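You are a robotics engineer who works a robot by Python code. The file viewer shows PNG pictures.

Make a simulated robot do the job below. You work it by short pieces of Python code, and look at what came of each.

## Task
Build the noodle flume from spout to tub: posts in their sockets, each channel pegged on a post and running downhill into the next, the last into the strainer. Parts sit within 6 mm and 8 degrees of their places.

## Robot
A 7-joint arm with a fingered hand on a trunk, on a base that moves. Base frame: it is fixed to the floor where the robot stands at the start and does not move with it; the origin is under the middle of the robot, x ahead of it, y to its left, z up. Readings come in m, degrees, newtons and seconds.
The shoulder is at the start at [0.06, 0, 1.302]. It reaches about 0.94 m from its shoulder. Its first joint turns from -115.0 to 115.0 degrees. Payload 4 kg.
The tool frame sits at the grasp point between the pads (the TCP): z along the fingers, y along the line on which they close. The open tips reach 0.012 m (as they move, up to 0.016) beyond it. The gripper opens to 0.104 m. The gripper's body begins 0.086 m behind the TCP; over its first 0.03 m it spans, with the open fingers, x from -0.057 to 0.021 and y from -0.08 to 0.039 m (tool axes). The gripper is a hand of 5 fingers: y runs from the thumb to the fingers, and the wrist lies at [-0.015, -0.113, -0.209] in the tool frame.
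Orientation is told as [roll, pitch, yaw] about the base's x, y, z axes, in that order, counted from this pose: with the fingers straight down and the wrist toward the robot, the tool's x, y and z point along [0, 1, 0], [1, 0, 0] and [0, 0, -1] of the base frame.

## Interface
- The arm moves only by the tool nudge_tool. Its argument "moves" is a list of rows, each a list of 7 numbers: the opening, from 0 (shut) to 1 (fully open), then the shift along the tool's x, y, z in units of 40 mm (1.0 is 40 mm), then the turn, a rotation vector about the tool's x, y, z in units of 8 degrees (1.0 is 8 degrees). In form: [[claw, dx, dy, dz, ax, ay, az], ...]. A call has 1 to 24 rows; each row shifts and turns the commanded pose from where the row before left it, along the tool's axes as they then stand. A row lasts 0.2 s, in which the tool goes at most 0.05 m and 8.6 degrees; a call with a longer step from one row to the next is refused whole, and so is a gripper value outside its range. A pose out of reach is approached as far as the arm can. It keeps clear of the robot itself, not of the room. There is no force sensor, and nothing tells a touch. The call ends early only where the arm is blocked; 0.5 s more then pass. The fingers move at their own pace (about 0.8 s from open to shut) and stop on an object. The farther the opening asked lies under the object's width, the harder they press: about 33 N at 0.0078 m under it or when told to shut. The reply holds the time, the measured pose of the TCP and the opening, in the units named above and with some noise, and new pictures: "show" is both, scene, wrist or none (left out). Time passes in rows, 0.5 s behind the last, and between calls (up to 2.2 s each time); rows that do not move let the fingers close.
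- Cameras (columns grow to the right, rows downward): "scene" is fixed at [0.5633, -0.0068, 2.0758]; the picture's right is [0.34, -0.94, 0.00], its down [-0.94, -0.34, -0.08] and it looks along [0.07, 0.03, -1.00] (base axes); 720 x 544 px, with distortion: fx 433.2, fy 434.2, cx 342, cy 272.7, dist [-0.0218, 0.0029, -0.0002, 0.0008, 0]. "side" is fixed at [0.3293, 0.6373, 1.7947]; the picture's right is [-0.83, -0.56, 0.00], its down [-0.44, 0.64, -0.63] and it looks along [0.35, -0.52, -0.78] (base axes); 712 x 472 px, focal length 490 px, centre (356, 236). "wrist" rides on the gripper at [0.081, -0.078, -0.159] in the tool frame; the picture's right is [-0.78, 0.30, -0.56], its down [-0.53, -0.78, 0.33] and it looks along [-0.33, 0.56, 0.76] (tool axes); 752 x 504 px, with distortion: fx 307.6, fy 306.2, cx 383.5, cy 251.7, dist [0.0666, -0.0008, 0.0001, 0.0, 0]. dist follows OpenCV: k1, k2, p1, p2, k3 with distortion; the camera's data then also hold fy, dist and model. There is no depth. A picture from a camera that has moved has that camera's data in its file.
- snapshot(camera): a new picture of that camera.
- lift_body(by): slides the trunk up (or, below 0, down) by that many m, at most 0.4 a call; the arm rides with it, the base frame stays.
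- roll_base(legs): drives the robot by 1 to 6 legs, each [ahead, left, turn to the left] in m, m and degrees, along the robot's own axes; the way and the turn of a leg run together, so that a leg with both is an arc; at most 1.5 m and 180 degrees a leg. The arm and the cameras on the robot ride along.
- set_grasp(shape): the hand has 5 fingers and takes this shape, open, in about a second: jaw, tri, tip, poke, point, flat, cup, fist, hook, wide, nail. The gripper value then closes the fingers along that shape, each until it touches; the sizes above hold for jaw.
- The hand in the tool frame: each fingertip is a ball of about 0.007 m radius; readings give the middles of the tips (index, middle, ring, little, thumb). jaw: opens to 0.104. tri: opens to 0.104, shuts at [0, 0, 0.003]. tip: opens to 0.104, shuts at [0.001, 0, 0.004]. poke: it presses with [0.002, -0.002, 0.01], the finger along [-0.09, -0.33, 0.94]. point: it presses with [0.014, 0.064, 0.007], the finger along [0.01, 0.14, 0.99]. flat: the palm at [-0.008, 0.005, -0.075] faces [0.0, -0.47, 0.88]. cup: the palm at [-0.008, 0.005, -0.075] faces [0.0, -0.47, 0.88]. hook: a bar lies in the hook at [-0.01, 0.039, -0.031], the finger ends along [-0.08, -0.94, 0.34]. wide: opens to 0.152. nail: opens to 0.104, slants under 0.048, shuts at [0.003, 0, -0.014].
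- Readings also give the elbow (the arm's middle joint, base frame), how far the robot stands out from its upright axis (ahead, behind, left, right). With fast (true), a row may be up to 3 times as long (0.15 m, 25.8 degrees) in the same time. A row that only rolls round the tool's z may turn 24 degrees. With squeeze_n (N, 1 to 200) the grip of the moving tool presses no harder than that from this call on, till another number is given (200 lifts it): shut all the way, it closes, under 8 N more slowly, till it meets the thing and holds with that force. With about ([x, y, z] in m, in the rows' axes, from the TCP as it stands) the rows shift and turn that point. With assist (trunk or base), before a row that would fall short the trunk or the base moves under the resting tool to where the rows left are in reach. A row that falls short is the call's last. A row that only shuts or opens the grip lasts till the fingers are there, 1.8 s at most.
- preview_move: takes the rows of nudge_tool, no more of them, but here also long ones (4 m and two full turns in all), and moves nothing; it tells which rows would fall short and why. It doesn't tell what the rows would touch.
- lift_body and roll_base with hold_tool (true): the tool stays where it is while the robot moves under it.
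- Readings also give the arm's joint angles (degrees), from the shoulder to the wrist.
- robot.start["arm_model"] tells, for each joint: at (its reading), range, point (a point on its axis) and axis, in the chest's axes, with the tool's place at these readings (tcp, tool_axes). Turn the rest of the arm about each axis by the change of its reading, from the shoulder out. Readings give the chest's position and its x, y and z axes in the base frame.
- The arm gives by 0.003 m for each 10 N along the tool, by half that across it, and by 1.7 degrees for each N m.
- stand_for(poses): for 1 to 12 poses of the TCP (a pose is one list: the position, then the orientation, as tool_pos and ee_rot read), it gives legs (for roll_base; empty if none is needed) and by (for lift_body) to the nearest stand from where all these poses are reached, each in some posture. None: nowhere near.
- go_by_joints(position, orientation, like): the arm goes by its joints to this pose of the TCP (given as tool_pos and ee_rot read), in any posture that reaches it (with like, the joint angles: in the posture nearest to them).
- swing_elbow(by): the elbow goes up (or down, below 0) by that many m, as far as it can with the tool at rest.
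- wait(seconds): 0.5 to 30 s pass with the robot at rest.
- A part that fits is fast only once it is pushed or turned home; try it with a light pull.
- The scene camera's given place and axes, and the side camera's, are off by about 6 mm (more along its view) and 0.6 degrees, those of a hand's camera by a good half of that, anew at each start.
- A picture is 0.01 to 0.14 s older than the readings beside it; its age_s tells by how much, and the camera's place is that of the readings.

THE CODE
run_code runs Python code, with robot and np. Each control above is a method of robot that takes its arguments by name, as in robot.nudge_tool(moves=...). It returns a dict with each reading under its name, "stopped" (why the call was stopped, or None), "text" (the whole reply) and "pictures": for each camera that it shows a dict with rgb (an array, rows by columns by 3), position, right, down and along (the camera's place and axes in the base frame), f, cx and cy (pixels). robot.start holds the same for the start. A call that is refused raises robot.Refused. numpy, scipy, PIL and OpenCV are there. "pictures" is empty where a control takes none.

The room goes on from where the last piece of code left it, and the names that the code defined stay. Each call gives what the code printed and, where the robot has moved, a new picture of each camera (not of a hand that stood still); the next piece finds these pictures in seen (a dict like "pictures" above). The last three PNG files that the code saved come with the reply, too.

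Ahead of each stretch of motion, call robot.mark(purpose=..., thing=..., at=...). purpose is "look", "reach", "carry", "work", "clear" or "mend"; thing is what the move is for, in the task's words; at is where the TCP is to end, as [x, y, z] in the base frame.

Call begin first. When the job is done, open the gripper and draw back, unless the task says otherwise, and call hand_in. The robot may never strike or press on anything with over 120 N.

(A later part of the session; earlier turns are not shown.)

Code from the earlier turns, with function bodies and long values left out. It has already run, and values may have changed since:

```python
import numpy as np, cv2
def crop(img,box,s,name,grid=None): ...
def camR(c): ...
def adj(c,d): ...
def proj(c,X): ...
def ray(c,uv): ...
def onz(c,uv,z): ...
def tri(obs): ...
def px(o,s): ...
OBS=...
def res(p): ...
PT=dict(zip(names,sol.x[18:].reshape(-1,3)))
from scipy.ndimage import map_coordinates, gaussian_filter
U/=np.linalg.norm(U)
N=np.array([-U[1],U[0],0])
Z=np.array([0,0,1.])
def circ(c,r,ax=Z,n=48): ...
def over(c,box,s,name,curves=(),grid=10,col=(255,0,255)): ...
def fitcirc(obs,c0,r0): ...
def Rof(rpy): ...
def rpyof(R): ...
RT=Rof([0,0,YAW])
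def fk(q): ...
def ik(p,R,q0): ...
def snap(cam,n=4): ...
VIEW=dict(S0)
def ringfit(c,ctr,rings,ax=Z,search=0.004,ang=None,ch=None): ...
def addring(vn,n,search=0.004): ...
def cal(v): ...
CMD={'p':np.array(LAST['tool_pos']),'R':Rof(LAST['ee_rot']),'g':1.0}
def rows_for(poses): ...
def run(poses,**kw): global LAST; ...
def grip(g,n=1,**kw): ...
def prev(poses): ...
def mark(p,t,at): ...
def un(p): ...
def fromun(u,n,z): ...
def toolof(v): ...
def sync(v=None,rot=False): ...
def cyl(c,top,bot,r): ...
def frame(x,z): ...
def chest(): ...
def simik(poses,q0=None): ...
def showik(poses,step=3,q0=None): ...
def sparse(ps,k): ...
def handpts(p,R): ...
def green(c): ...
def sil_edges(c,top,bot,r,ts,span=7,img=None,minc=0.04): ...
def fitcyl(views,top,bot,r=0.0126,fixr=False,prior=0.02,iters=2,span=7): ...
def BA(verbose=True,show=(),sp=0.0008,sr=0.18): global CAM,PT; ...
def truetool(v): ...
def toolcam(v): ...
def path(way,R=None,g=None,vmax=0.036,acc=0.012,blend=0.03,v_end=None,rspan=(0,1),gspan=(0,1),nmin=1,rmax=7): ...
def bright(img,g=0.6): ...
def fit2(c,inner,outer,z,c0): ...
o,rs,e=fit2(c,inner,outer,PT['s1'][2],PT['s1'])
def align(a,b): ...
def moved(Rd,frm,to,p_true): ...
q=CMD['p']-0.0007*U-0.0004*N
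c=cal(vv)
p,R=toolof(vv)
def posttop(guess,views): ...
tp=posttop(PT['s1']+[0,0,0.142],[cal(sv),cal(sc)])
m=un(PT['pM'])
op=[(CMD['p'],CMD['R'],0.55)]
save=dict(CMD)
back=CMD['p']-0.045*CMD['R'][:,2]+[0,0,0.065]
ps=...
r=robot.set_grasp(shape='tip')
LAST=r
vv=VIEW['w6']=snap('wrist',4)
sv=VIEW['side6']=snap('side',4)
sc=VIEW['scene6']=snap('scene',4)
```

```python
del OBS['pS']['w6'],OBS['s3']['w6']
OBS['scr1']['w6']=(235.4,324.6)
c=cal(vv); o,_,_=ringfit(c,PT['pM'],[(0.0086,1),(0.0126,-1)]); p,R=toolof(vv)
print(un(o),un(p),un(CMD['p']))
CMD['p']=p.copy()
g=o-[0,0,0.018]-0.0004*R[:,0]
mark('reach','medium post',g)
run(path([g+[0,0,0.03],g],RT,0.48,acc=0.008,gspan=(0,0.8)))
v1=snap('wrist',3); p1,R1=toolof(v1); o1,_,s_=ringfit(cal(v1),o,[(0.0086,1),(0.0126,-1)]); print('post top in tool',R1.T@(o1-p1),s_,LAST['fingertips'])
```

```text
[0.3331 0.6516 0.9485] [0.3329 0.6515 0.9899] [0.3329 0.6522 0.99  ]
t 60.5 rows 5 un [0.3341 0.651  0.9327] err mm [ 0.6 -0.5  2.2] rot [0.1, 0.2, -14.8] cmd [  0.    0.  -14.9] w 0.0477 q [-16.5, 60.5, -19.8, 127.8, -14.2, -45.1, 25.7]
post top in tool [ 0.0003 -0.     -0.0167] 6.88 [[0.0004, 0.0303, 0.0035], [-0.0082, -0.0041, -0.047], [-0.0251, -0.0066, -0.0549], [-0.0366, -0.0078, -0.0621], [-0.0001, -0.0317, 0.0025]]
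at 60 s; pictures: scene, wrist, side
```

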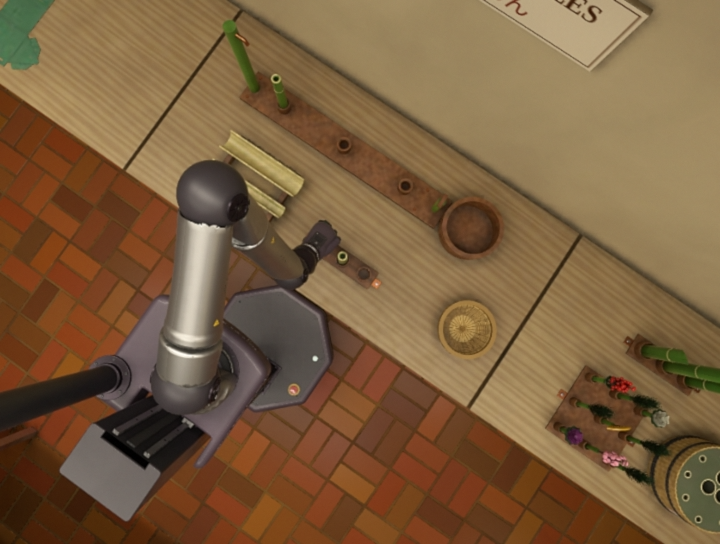

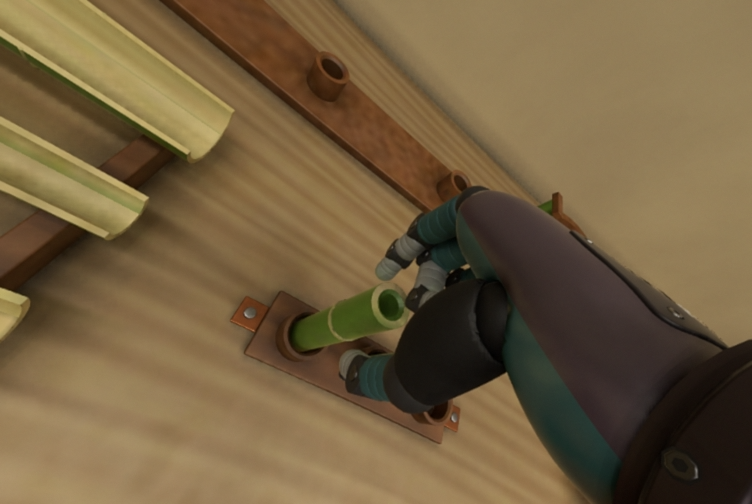

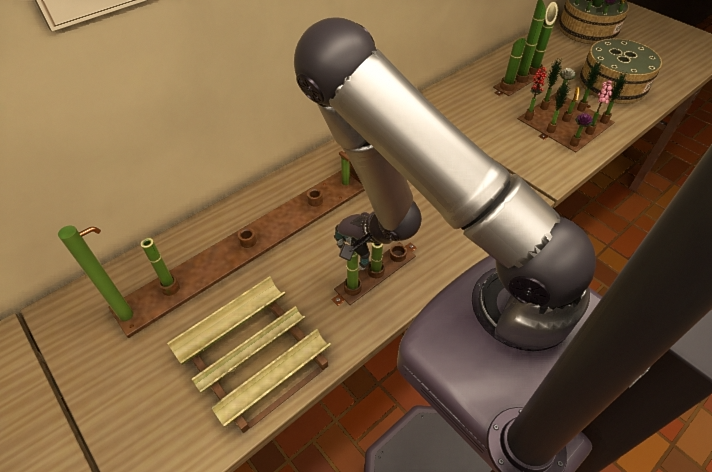

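```python
grip(0.0,squeeze_n=10)
mark('carry','medium post',PT['s2']+[0,0,0.097])
r=run(path([CMD['p']+[0,0,0.014]],acc=0.005)); print(r['fingertips'])
vv=snap('wrist',3); tc=toolcam(vv)
tsp=np.linspace(0.3,0.85,20)
t_,b_,r_,E=fitcyl([(tc,tsp)],np.array([0,0,-0.017]),np.array([0,0,0.127]),0.0123,fixr=True,span=6,iters=3); print(t_,b_)
over(tc,(260,230,440,390),6,'a.png',cyl(tc,t_,b_,0.0123))
```

```text
t 62.6 rows 1 un [0.3342 0.651  0.9325] err mm [ 0.7 -0.6  2. ] rot [0.1, 0.2, -14.8] cmd [  0.    0.  -14.9] w 0.0202 q [-16.5, 60.6, -19.8, 127.8, -14.2, -45.0, 25.7]
[[-0.0001, 0.0178, 0.0041], [-0.0088, -0.0043, -0.0552], [-0.0245, -0.0077, -0.0627], [-0.0365, -0.0069, -0.0681], [0.0004, -0.0184, 0.0026]]
t 63.6 rows 3 un [0.3343 0.651  0.9451] err mm [ 0.8 -0.6  0.6] rot [0.1, 0.2, -14.8] cmd [  0.    0.  -14.9] w 0.0207 q [-16.4, 57.6, -20.1, 129.0, -15.3, -43.4, 25.8]
[[-0.0002, 0.0171, 0.0036], [-0.0091, -0.0036, -0.0575], [-0.0255, -0.0044, -0.0635], [-0.0374, -0.0064, -0.0688], [0.0004, -0.0184, 0.0026]]
cyl [3] rms 0.03 r 0.0123 top [ 0.6224  0.0055 -0.017 ] bot [0.6201 0.0023 0.127 ]
[ 0.004  -0.0062 -0.017 ] [ 0.0015 -0.0031  0.127 ]
at 64 s; pictures: scene, wrist, side, a.png
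```

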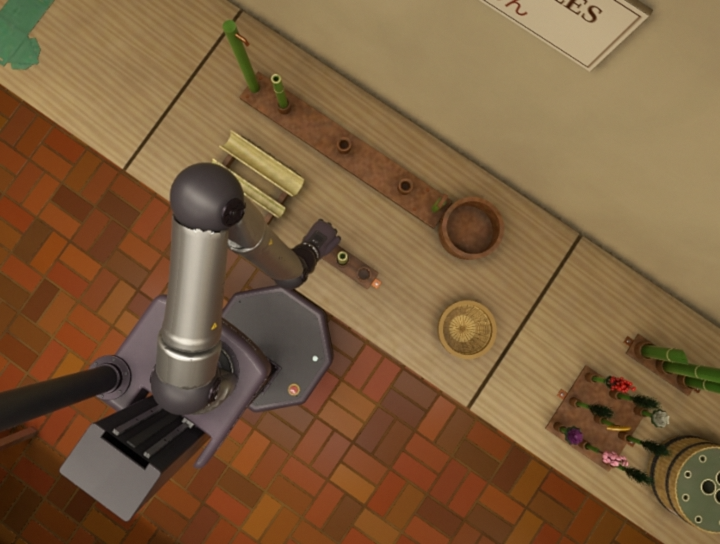

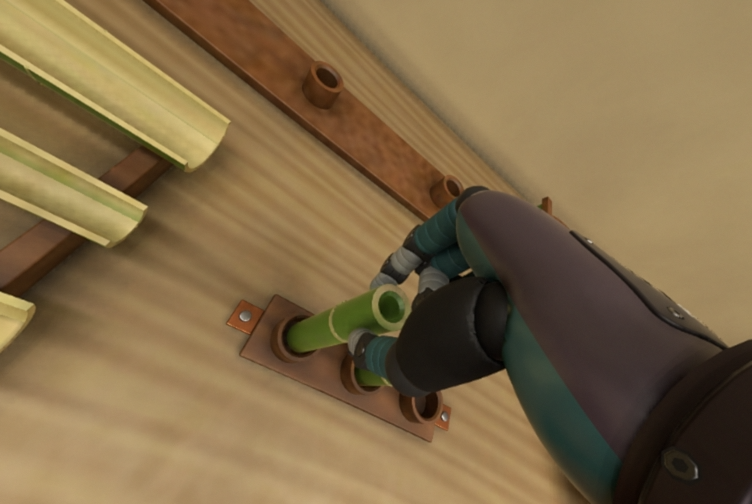

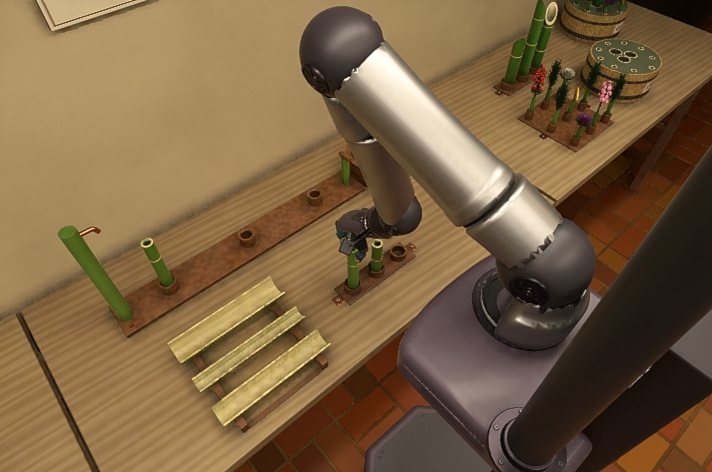

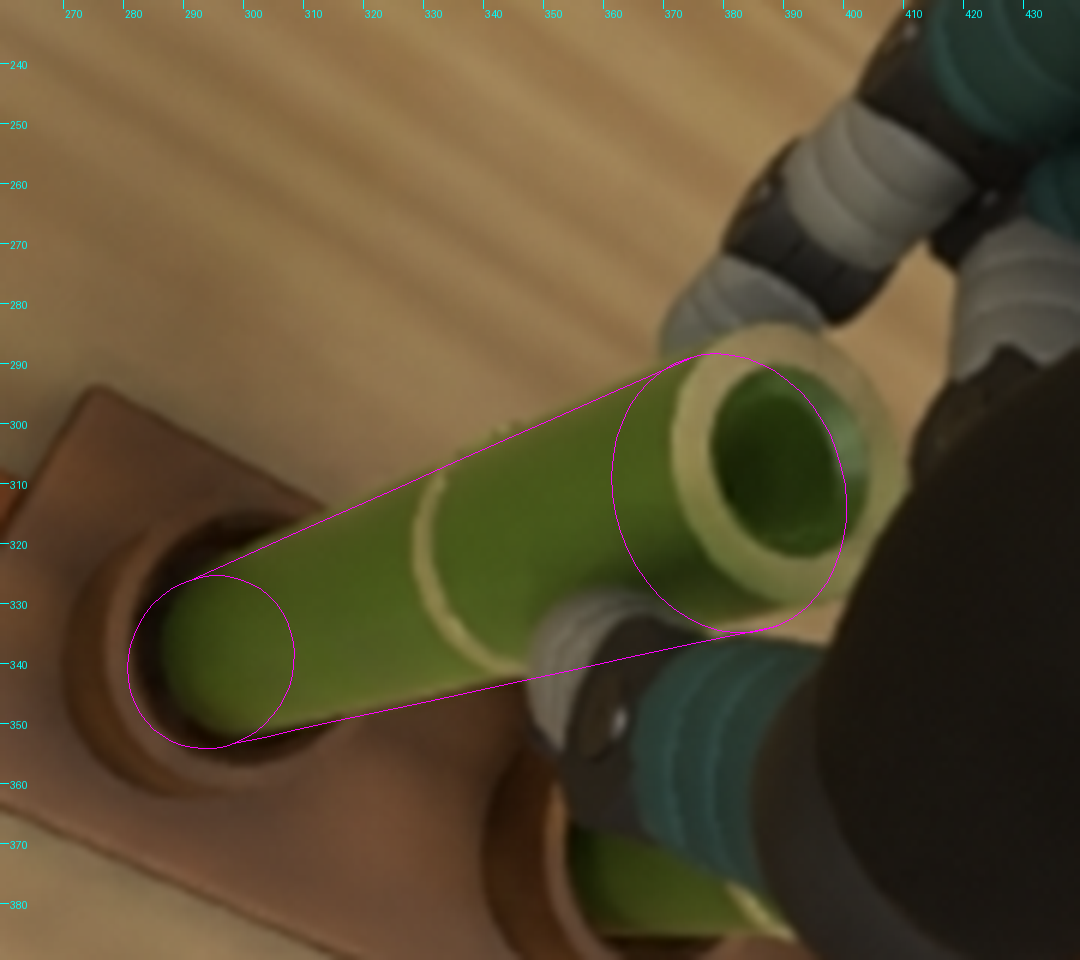

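```python
def green(c):
    g=c['rgb'].astype(float); x=(g[...,1]-g[...,0])/(g[...,1]+g[...,0]+20)
    return gaussian_filter(x,0.6)+0.04
s=un(PT['s2']); a=un(CMD['p'])
ps=path([fromun(a[0],a[1],1.005),fromun(s[0],s[1],1.01),fromun(s[0],s[1],0.981)],blend=[0.04,0.025],acc=0.008,vmax=0.03)
r=run(ps); print(r['fingertips'])
vv=snap('wrist',4); sv=snap('side',4); c=cal(vv); p,R=toolof(vv); print(un(p))
o,_,s_=ringfit(c,p+R@[0,0,-0.0167],[(0.0086,1)]); print('top in tool',R.T@(o-p),s_)
top,bot,r_,E=fitcyl([(c,tsp),(cal(sv),np.linspace(0.08,0.6,12))],o,o-[0,0,0.144],0.0123,span=6,iters=3)
print('socket',un(PT['s2']))
over(c,(250,260,430,390),7,'a.png',cyl(c,top,bot,0.0123)+[circ(PT['s2'],rs[0]),circ(PT['s2'],rs[1])])
over(cal(sv),(205,170,275,260),12,'b.png',cyl(cal(sv),top,bot,0.0123)+[circ(PT['s2'],0.0135),circ(PT['s2'],rs[1])])
```

```text
t 67.3 rows 16 un [0.219  0.9321 0.9825] err mm [-0.2 -0.4  1.5] rot [0.1, 0.3, -14.8] cmd [  0.    0.  -14.9] w 0.0207 q [-13.4, 64.5, -5.8, 73.4, -18.9, 6.5, 30.7]
[[-0.0002, 0.0171, 0.0036], [-0.0091, -0.0036, -0.0575], [-0.0255, -0.0044, -0.0635], [-0.0374, -0.0064, -0.0688], [0.0004, -0.0184, 0.0026]]
[0.2185 0.9318 0.9832]
top in tool [-0.0012 -0.0002 -0.0167] 4.97
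cyl [26, 24] rms 0.84 r 0.0124 top [0.2167 0.9278 1.0002] bot [0.2181 0.93   0.8557]
socket [0.2193 0.9325 0.8423]
at 67 s; pictures: scene, wrist, side, a.png, b.png
```

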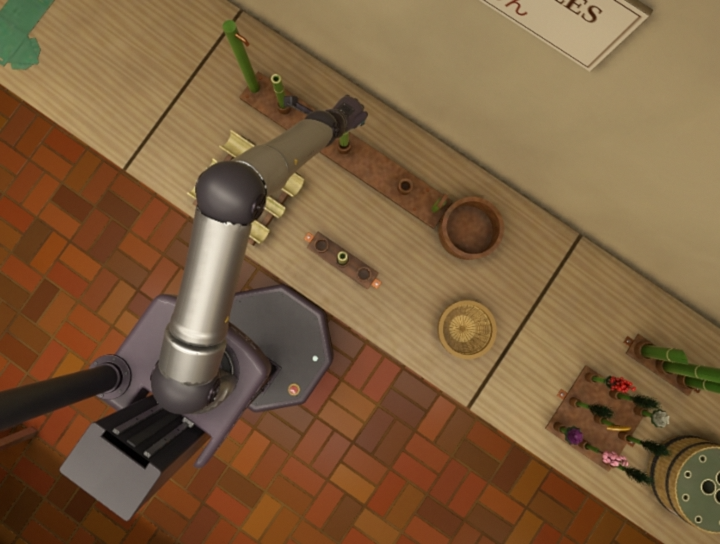

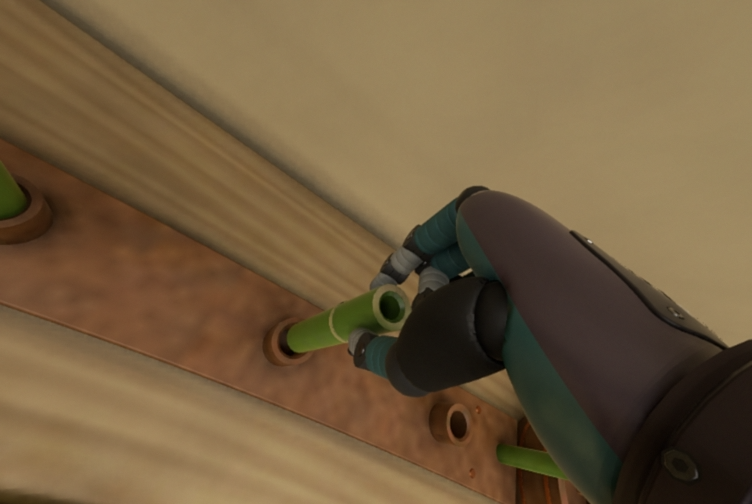

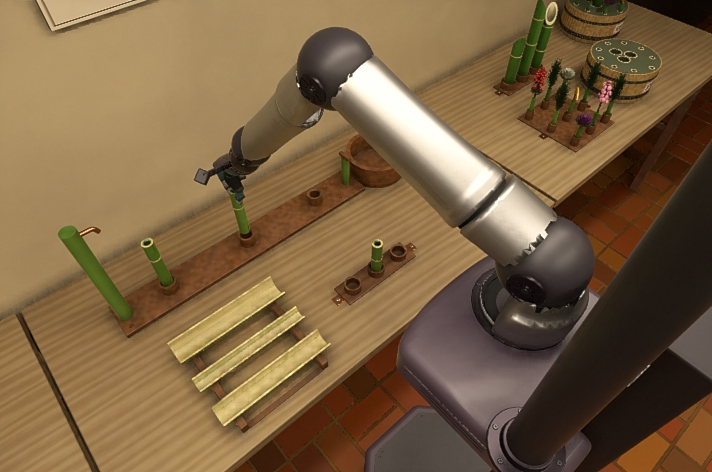

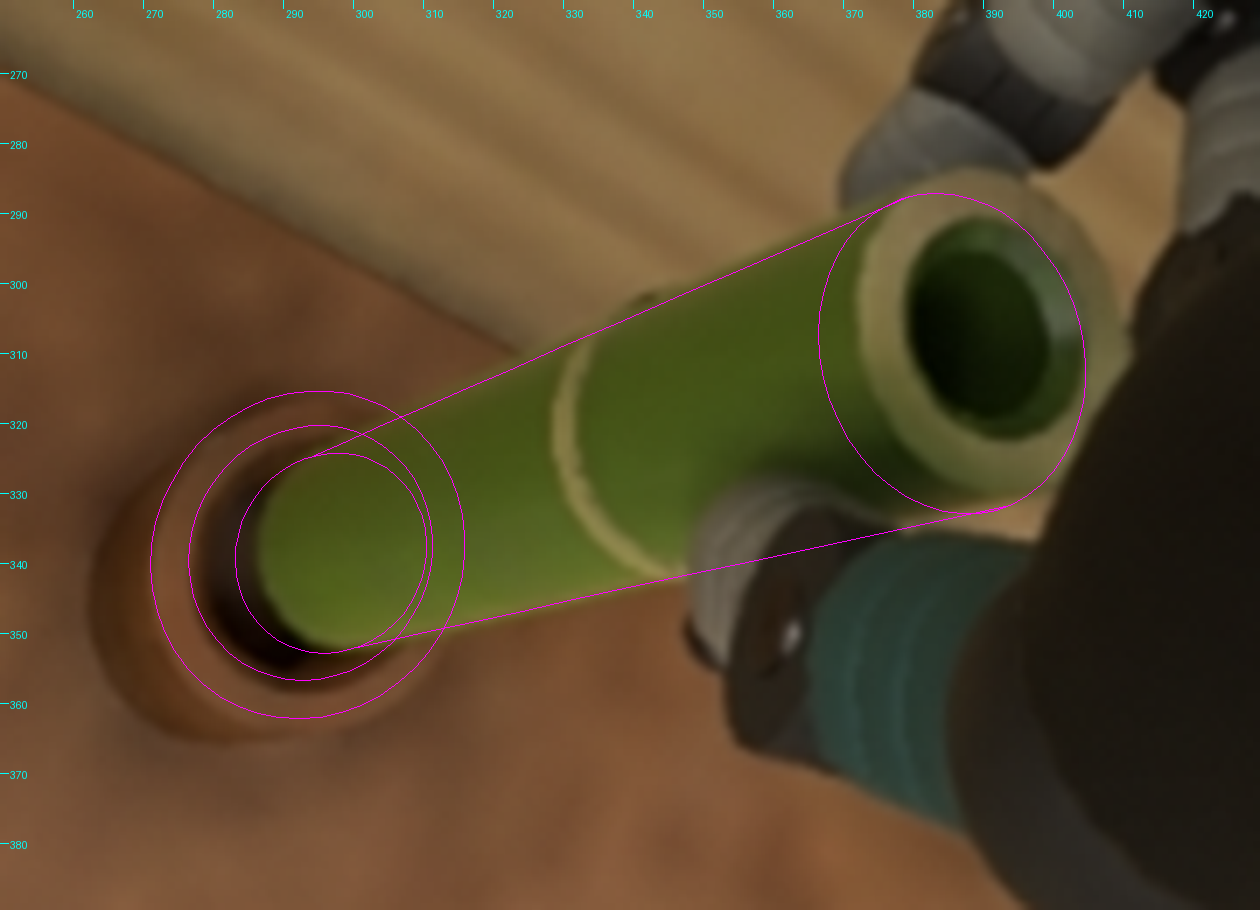

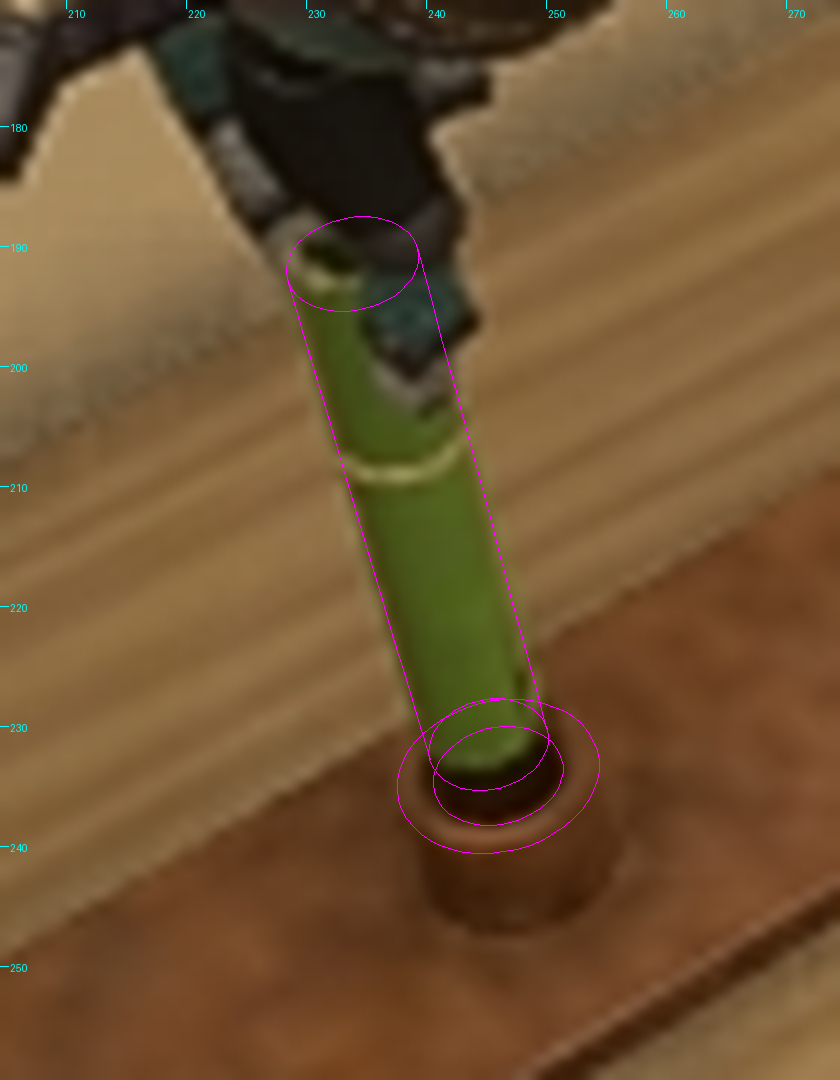

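```python
q=CMD['p']+0.0002*U+0.0004*N
mark('work','medium post',q-[0,0,0.044])
r=run(path([q-[0,0,0.01],q-[0,0,0.044]],vmax=0.009,acc=0.004,blend=0.003)); print(r['fingertips'])
vv=snap('wrist',3); c=cal(vv); p,R=toolof(vv); print(un(p))
o,_,s_=ringfit(c,p+R@[0,0,-0.0167],[(0.0086,1)]); print('top in tool',R.T@(o-p),un(o),s_)
over(c,(250,260,430,390),7,'a.png',cyl(c,PT['s2']+[0,0,0.1145],PT['s2'],0.0123)+[circ(PT['s2'],rs[1])])
```

```text
t 69.1 rows 7 un [0.2187 0.932  0.9392] err mm [-0.7 -0.9  2.2] rot [0.1, 0.2, -14.8] cmd [  0.    0.  -14.9] w 0.0208 q [-14.6, 70.3, -7.8, 70.7, -17.9, 3.2, 31.8]
[[-0.0002, 0.0171, 0.0036], [-0.0091, -0.0036, -0.0575], [-0.0255, -0.0044, -0.0635], [-0.0374, -0.0064, -0.0688], [0.0004, -0.0184, 0.0026]]
[0.2193 0.9319 0.9398]
top in tool [-0.0016  0.0005 -0.0167] [0.2209 0.9324 0.9565] 5.12
at 69 s; pictures: scene, wrist, side, a.png
```

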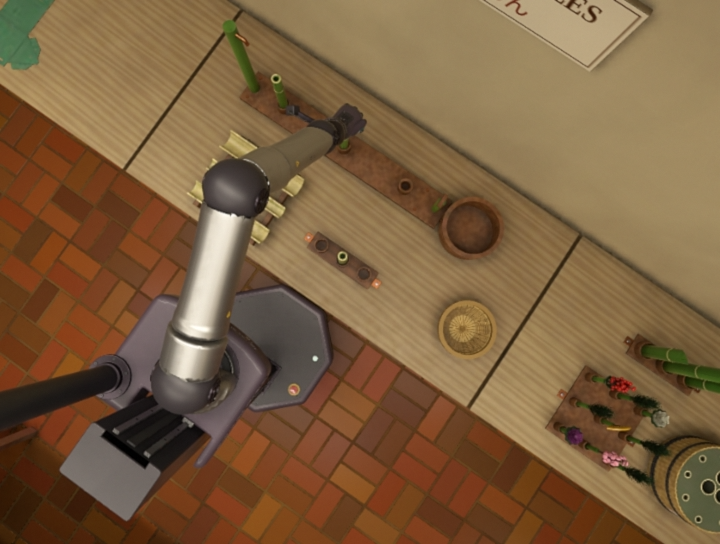

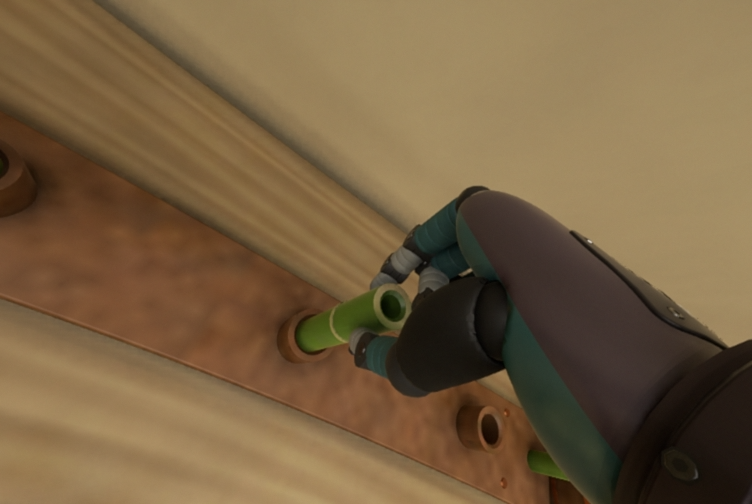

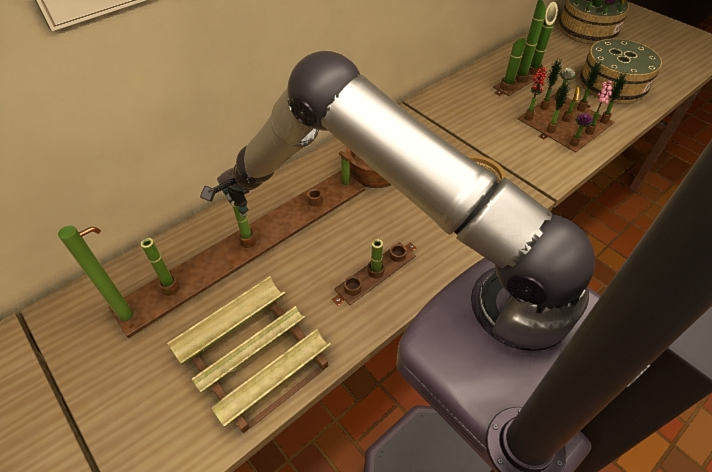

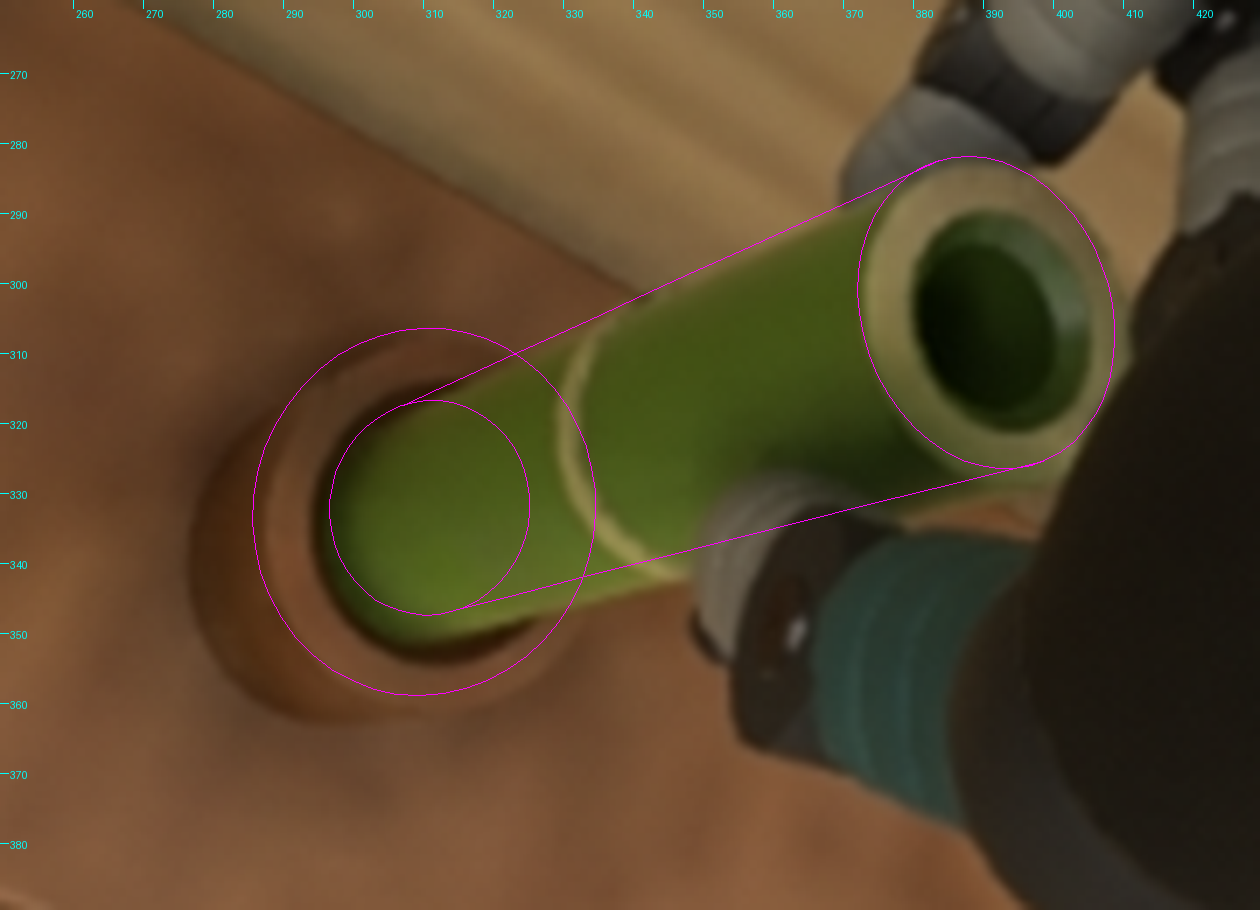

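```python
mark('clear','medium post',CMD['p']+[0,0,0.05])
grip(0.5)
m=un(PT['pS']); a=un(CMD['p']); off=a-un(p)
mark('reach','short post',PT['pS']-[0,0,0.018])
run(path([fromun(a[0],a[1],1.0),fromun(m[0],m[1],0.99),fromun(m[0],m[1],0.945)],RT,0.5,blend=[0.03,0.04]))
vv=VIEW['w7']=snap('wrist',4); sv=VIEW['side7']=snap('side',4); sc=VIEW['scene7']=snap('scene',4)
c=cal(vv); o,_,s_=ringfit(c,PT['pS'],[(0.0086,1),(0.0126,-1)]); p,R=toolof(vv); print(un(o),s_,un(p),R.T@(o-p))
PT['qM']=posttop(PT['s2']+[0,0,0.1145],[cal(sv),cal(sc)]); print('medium top',un(PT['qM']))
```

```text
t 70.5 rows 1 un [0.2199 0.9312 0.9391] err mm [ 0.4 -1.7  2.1] rot [0.1, 0.2, -14.8] cmd [  0.    0.  -14.9] w 0.052 q [-14.6, 70.4, -7.9, 70.7, -17.8, 3.2, 31.8]
[[-0.0002, 0.034, 0.0039], [-0.0086, -0.0025, -0.0483], [-0.0246, -0.0074, -0.0555], [-0.0362, -0.0084, -0.0622], [0.0006, -0.0344, 0.003]]
t 74.5 rows 14 un [0.4082 0.6522 0.9468] err mm [0.3 0.  1.8] rot [0.1, 0.2, -14.8] cmd [  0.    0.  -14.9] w 0.052 q [1.8, 56.6, -17.9, 126.4, -28.2, -43.7, 20.9]
[0.4083 0.6514 0.9177] 12.27 [0.4092 0.6527 0.9459] [ 0.0008 -0.0012  0.0282]
side [0.2188 0.9314 0.9568] 11.92
scene [0.219  0.9317 0.9568] 10.82
medium top [0.2189 0.9318 0.9564]
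at 75 s; pictures: scene, wrist, side
```

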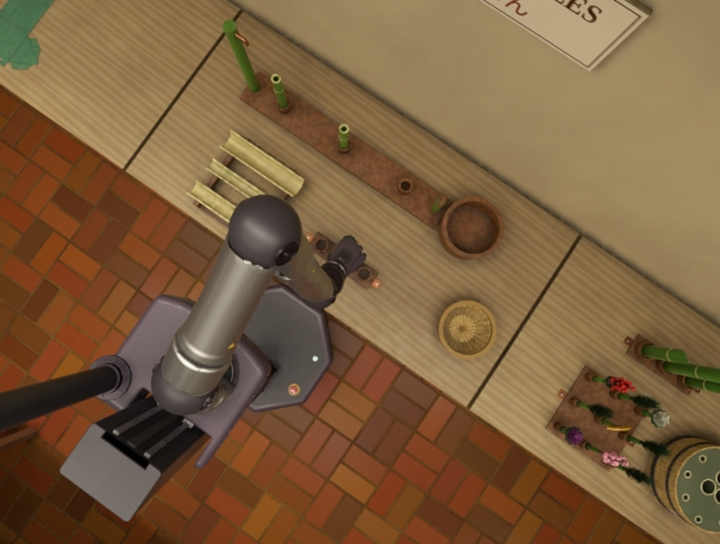

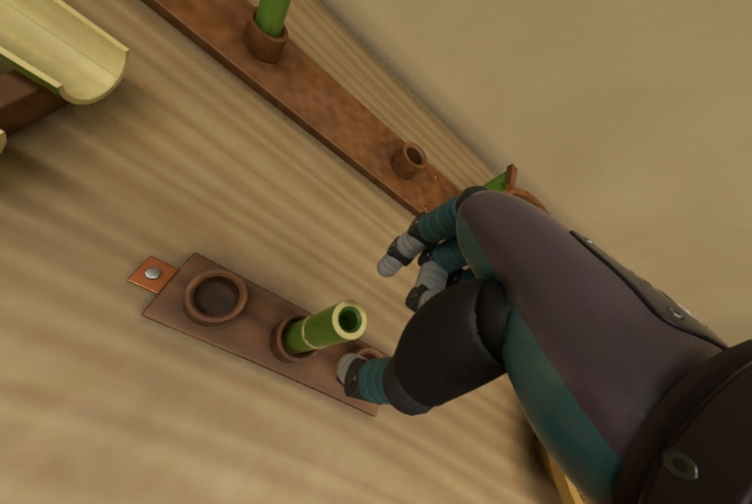

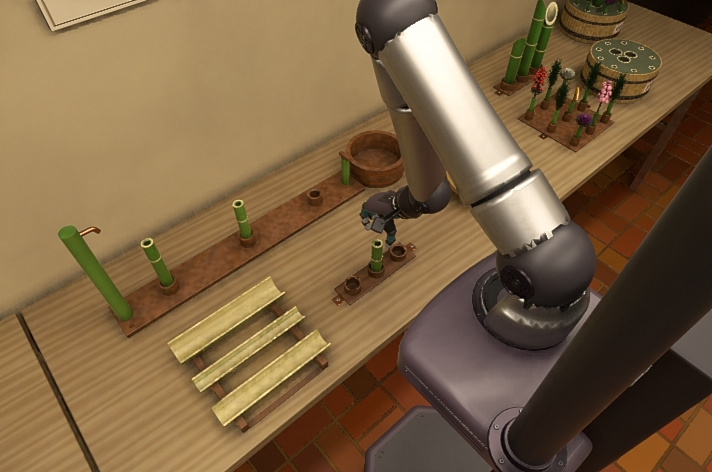

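```python
CMD['p']=p.copy(); g=o-[0,0,0.018]-0.0004*R[:,0]
mark('reach','short post',g)
run(path([g+[0,0,0.025],g],RT,acc=0.008))
grip(0.0,squeeze_n=10)
vv=snap('wrist',3); c=cal(vv); p,R=toolof(vv)
o1,_,s_=ringfit(c,o,[(0.0086,1)]); print('top in tool',R.T@(o1-p),s_); TIN=R.T@(o1-p)
```

```text
t 75.8 rows 4 un [0.409  0.6494 0.9013] err mm [ 0.3 -2.   1.6] rot [0.2, 0.2, -14.8] cmd [  0.    0.  -14.9] w 0.052 q [2.0, 65.8, -16.7, 122.3, -24.0, -48.2, 18.7]
t 77.9 rows 1 un [0.409  0.6494 0.9011] err mm [ 0.3 -2.   1.4] rot [0.1, 0.2, -14.8] cmd [  0.    0.  -14.9] w 0.0215 q [2.0, 65.8, -16.7, 122.3, -24.0, -48.2, 18.7]
[[0.0007, 0.015, 0.0038], [-0.0077, -0.0029, -0.0553], [-0.0257, -0.0071, -0.062], [-0.0357, -0.0084, -0.0678], [0.0007, -0.0208, 0.0037]]
top in tool [-0.0021 -0.0023 -0.0175] 5.63
at 78 s; pictures: scene, wrist, side
```

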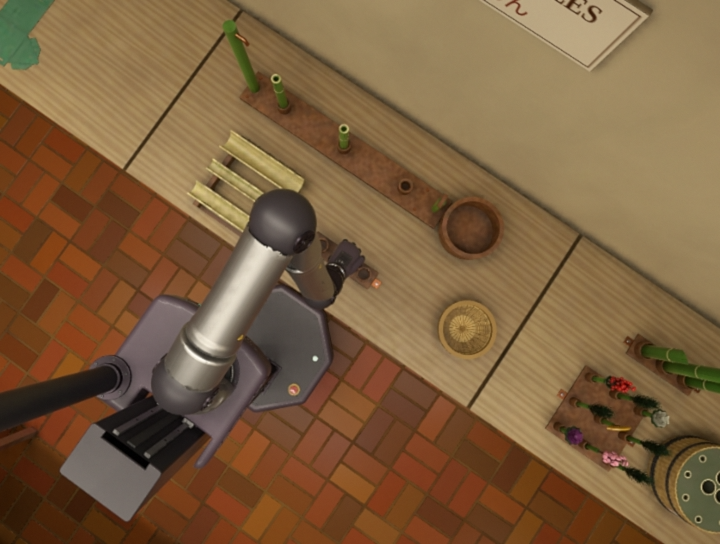

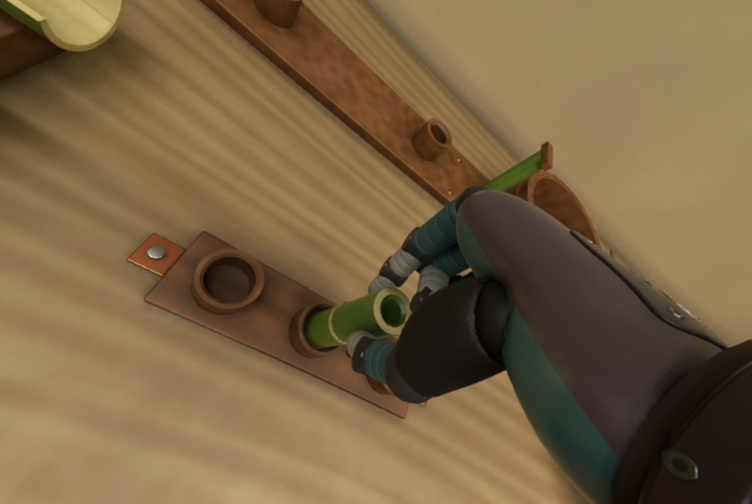

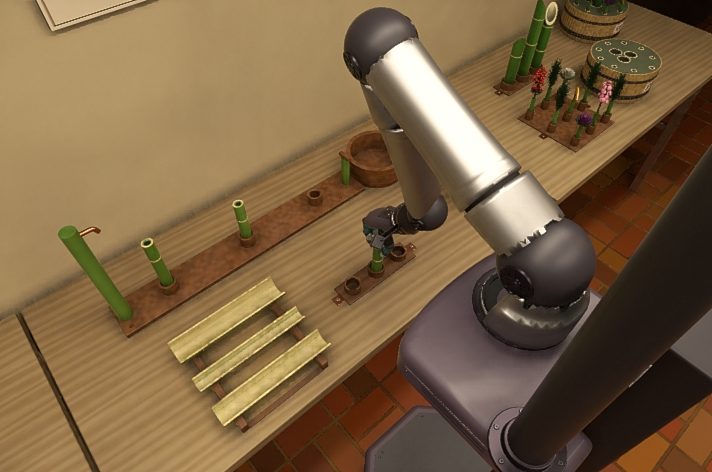

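```python
s=un(PT['s3']); a=un(CMD['p'])
mark('carry','short post',PT['s3']+[0,0,0.066])
ps=path([fromun(a[0],a[1],0.975),fromun(s[0],s[1]+0.002,0.978),fromun(s[0],s[1]+0.002,0.948)],blend=[0.04,0.025],acc=0.008,vmax=0.03)
r=run(ps); print(r['fingertips'])
vv=snap('wrist',4); sv=snap('side',4); sc=snap('scene',4); c=cal(vv); p,R=toolof(vv); print(un(p))
o,_,s_=ringfit(c,p+R@TIN,[(0.0086,1)]); print('top in tool',R.T@(o-p),un(o),s_)
top,bot,r_,E=fitcyl([(c,np.linspace(0.1,0.75,20)),(cal(sv),np.linspace(0.08,0.5,10)),(cal(sc),np.linspace(0.08,0.4,6))],o,o-[0,0,0.113],0.0123,span=6,iters=3)
print('socket',un(PT['s3']))
top=o; bot=o-[0,0,0.113]
over(c,(260,260,430,390),7,'a.png',cyl(c,top,bot+[0,0,0.002],0.0123)+[circ(PT['s3'],rs[0]),circ(PT['s3'],rs[1])])
over(cal(sv),(285,135,345,215),12,'b.png',cyl(cal(sv),top,bot,0.0123)+[circ(PT['s3'],0.0135),circ(PT['s3'],rs[1])])
```

```text
t 81.8 rows 15 un [0.4375 0.9353 0.9476] err mm [ 0.4  0.3 -0.4] rot [0.1, 0.2, -14.8] cmd [  0.    0.  -14.9] w 0.0196 q [27.3, 72.9, 25.7, 69.1, -61.1, 9.8, 31.1]
[[0.0007, 0.015, 0.0038], [-0.0081, -0.0032, -0.0572], [-0.0253, -0.0047, -0.0639], [-0.0366, -0.0057, -0.0694], [0.0012, -0.0201, 0.0027]]
[0.4354 0.9347 0.9477]
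top in tool [-0.002  -0.0027 -0.0175] [0.4374 0.932  0.9652] 5.0
cyl [11, 20, 0] rms 1.02 r 0.0114 top [0.4322 0.9285 0.9659] bot [0.4318 0.9292 0.8521]
socket [0.437  0.933  0.8424]
at 82 s; pictures: scene, wrist, side, a.png, b.png
```

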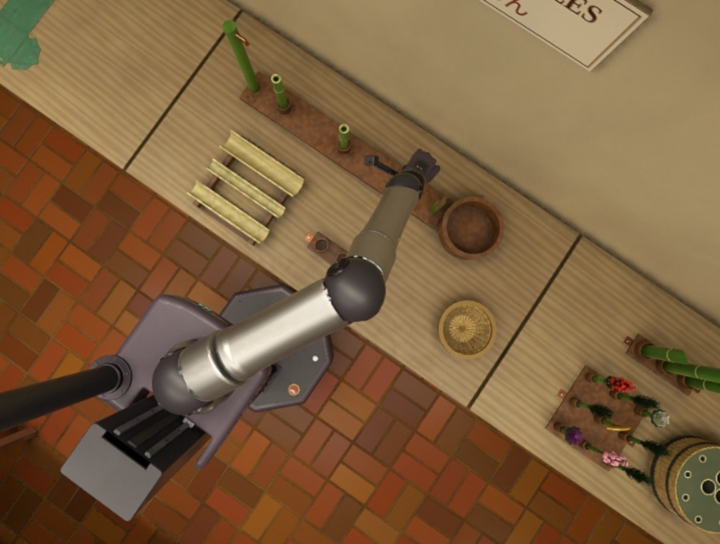

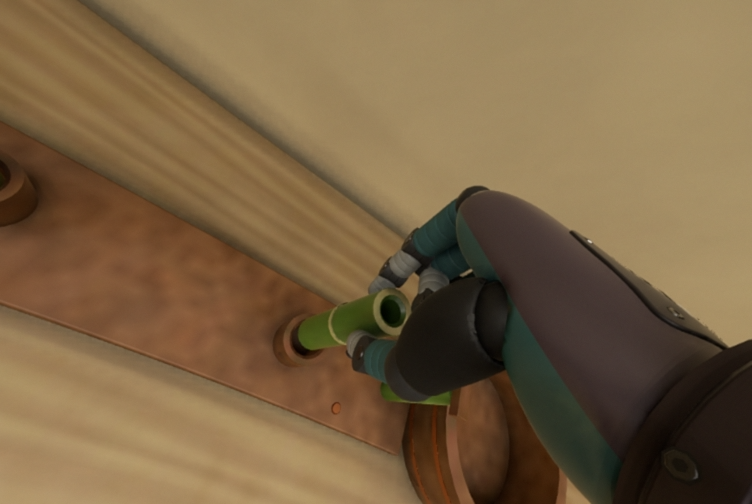

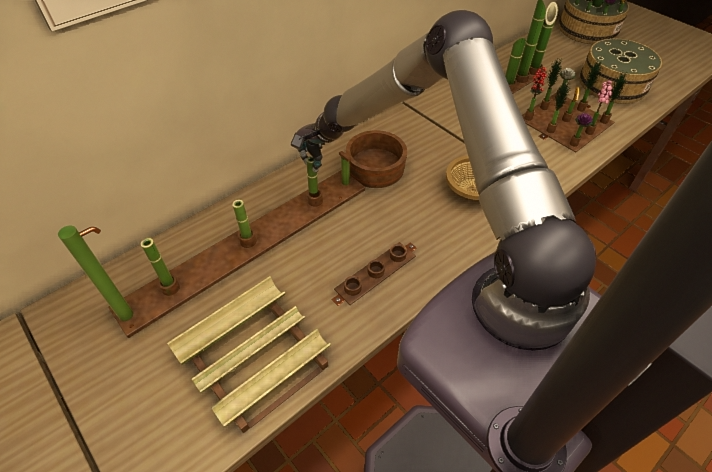

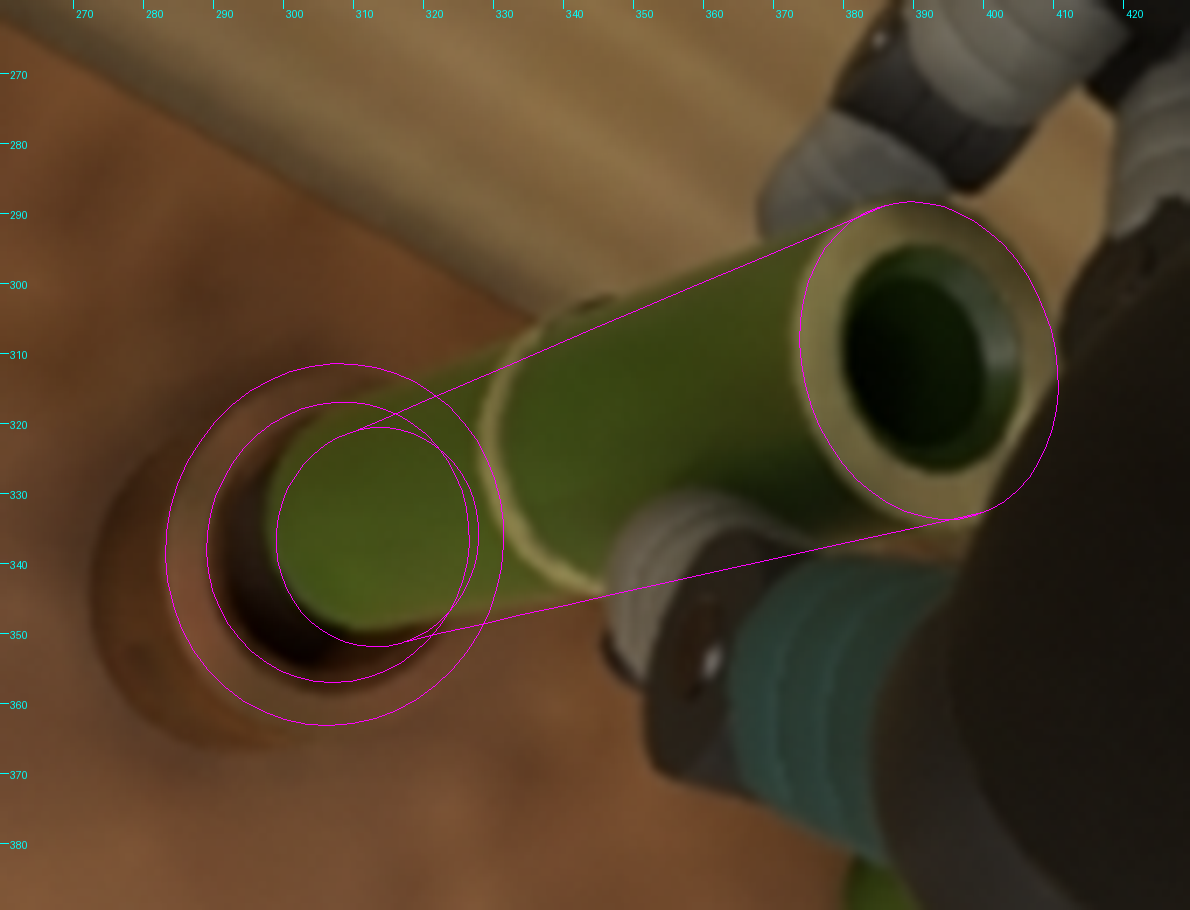

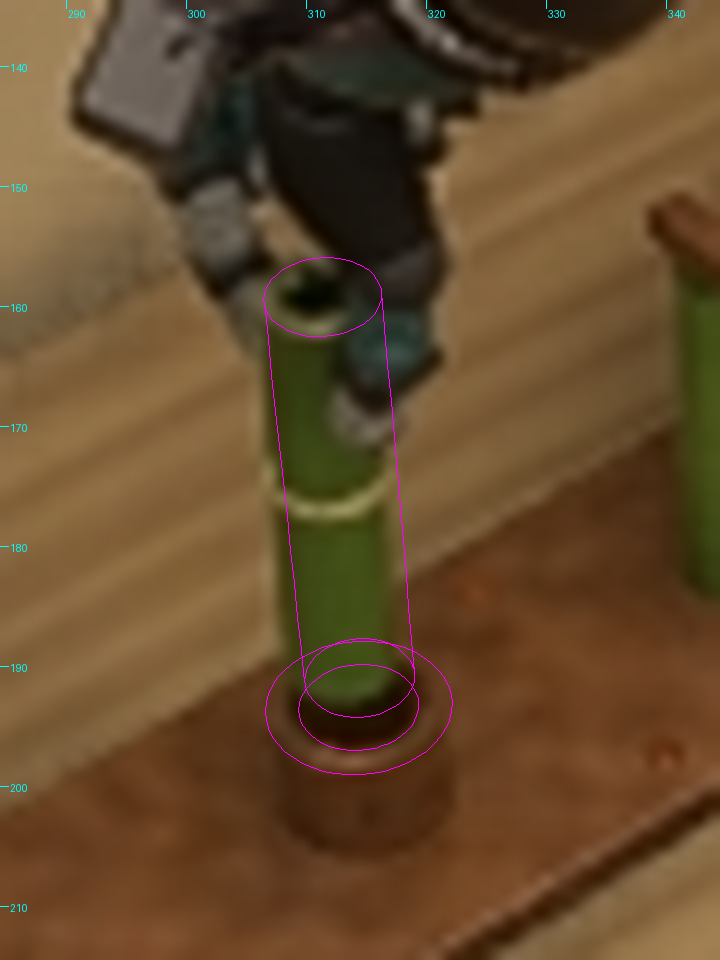

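```python
foot=fromun(0.4348,0.9342,0.8522); topp=fromun(0.4369,0.9325,0.9652)
q,Q=moved(align(topp-foot,Z),foot,PT['s3']+[0,0,0.003],p)
mark('work','short post',q-[0,0,0.034])
ps=path([q,q-[0,0,0.034]],Q,vmax=0.008,acc=0.0035,blend=0.002,rspan=(0,0.18))
r=run(ps); print(r['fingertips'])
vv=snap('wrist',3); c=cal(vv); p,R=toolof(vv); print(un(p))
o,_,s_=ringfit(c,p+R@TIN,[(0.0086,1)]); print('top in tool',R.T@(o-p),un(o),s_)
over(c,(260,260,430,390),7,'a.png',cyl(c,PT['s3']+[0,0,0.083],PT['s3'],0.0123)+[circ(PT['s3'],rs[1])])
```

```text
t 83.5 rows 7 un [0.4366 0.9347 0.9076] err mm [-0.9 -0.6  0.5] rot [-0.9, 0.9, -14.8] cmd [ -1.1   0.9 -14.9] w 0.0196 q [24.1, 77.4, 21.3, 65.5, -61.7, 7.4, 33.4]
[[0.0007, 0.015, 0.0038], [-0.0081, -0.0032, -0.0572], [-0.0253, -0.0047, -0.0639], [-0.0366, -0.0057, -0.0694], [0.0012, -0.0201, 0.0027]]
[0.437  0.9359 0.9073]
top in tool [-0.0022 -0.0024 -0.0175] [0.4389 0.9337 0.9249] 4.97
at 83 s; pictures: scene, wrist, side, a.png
```

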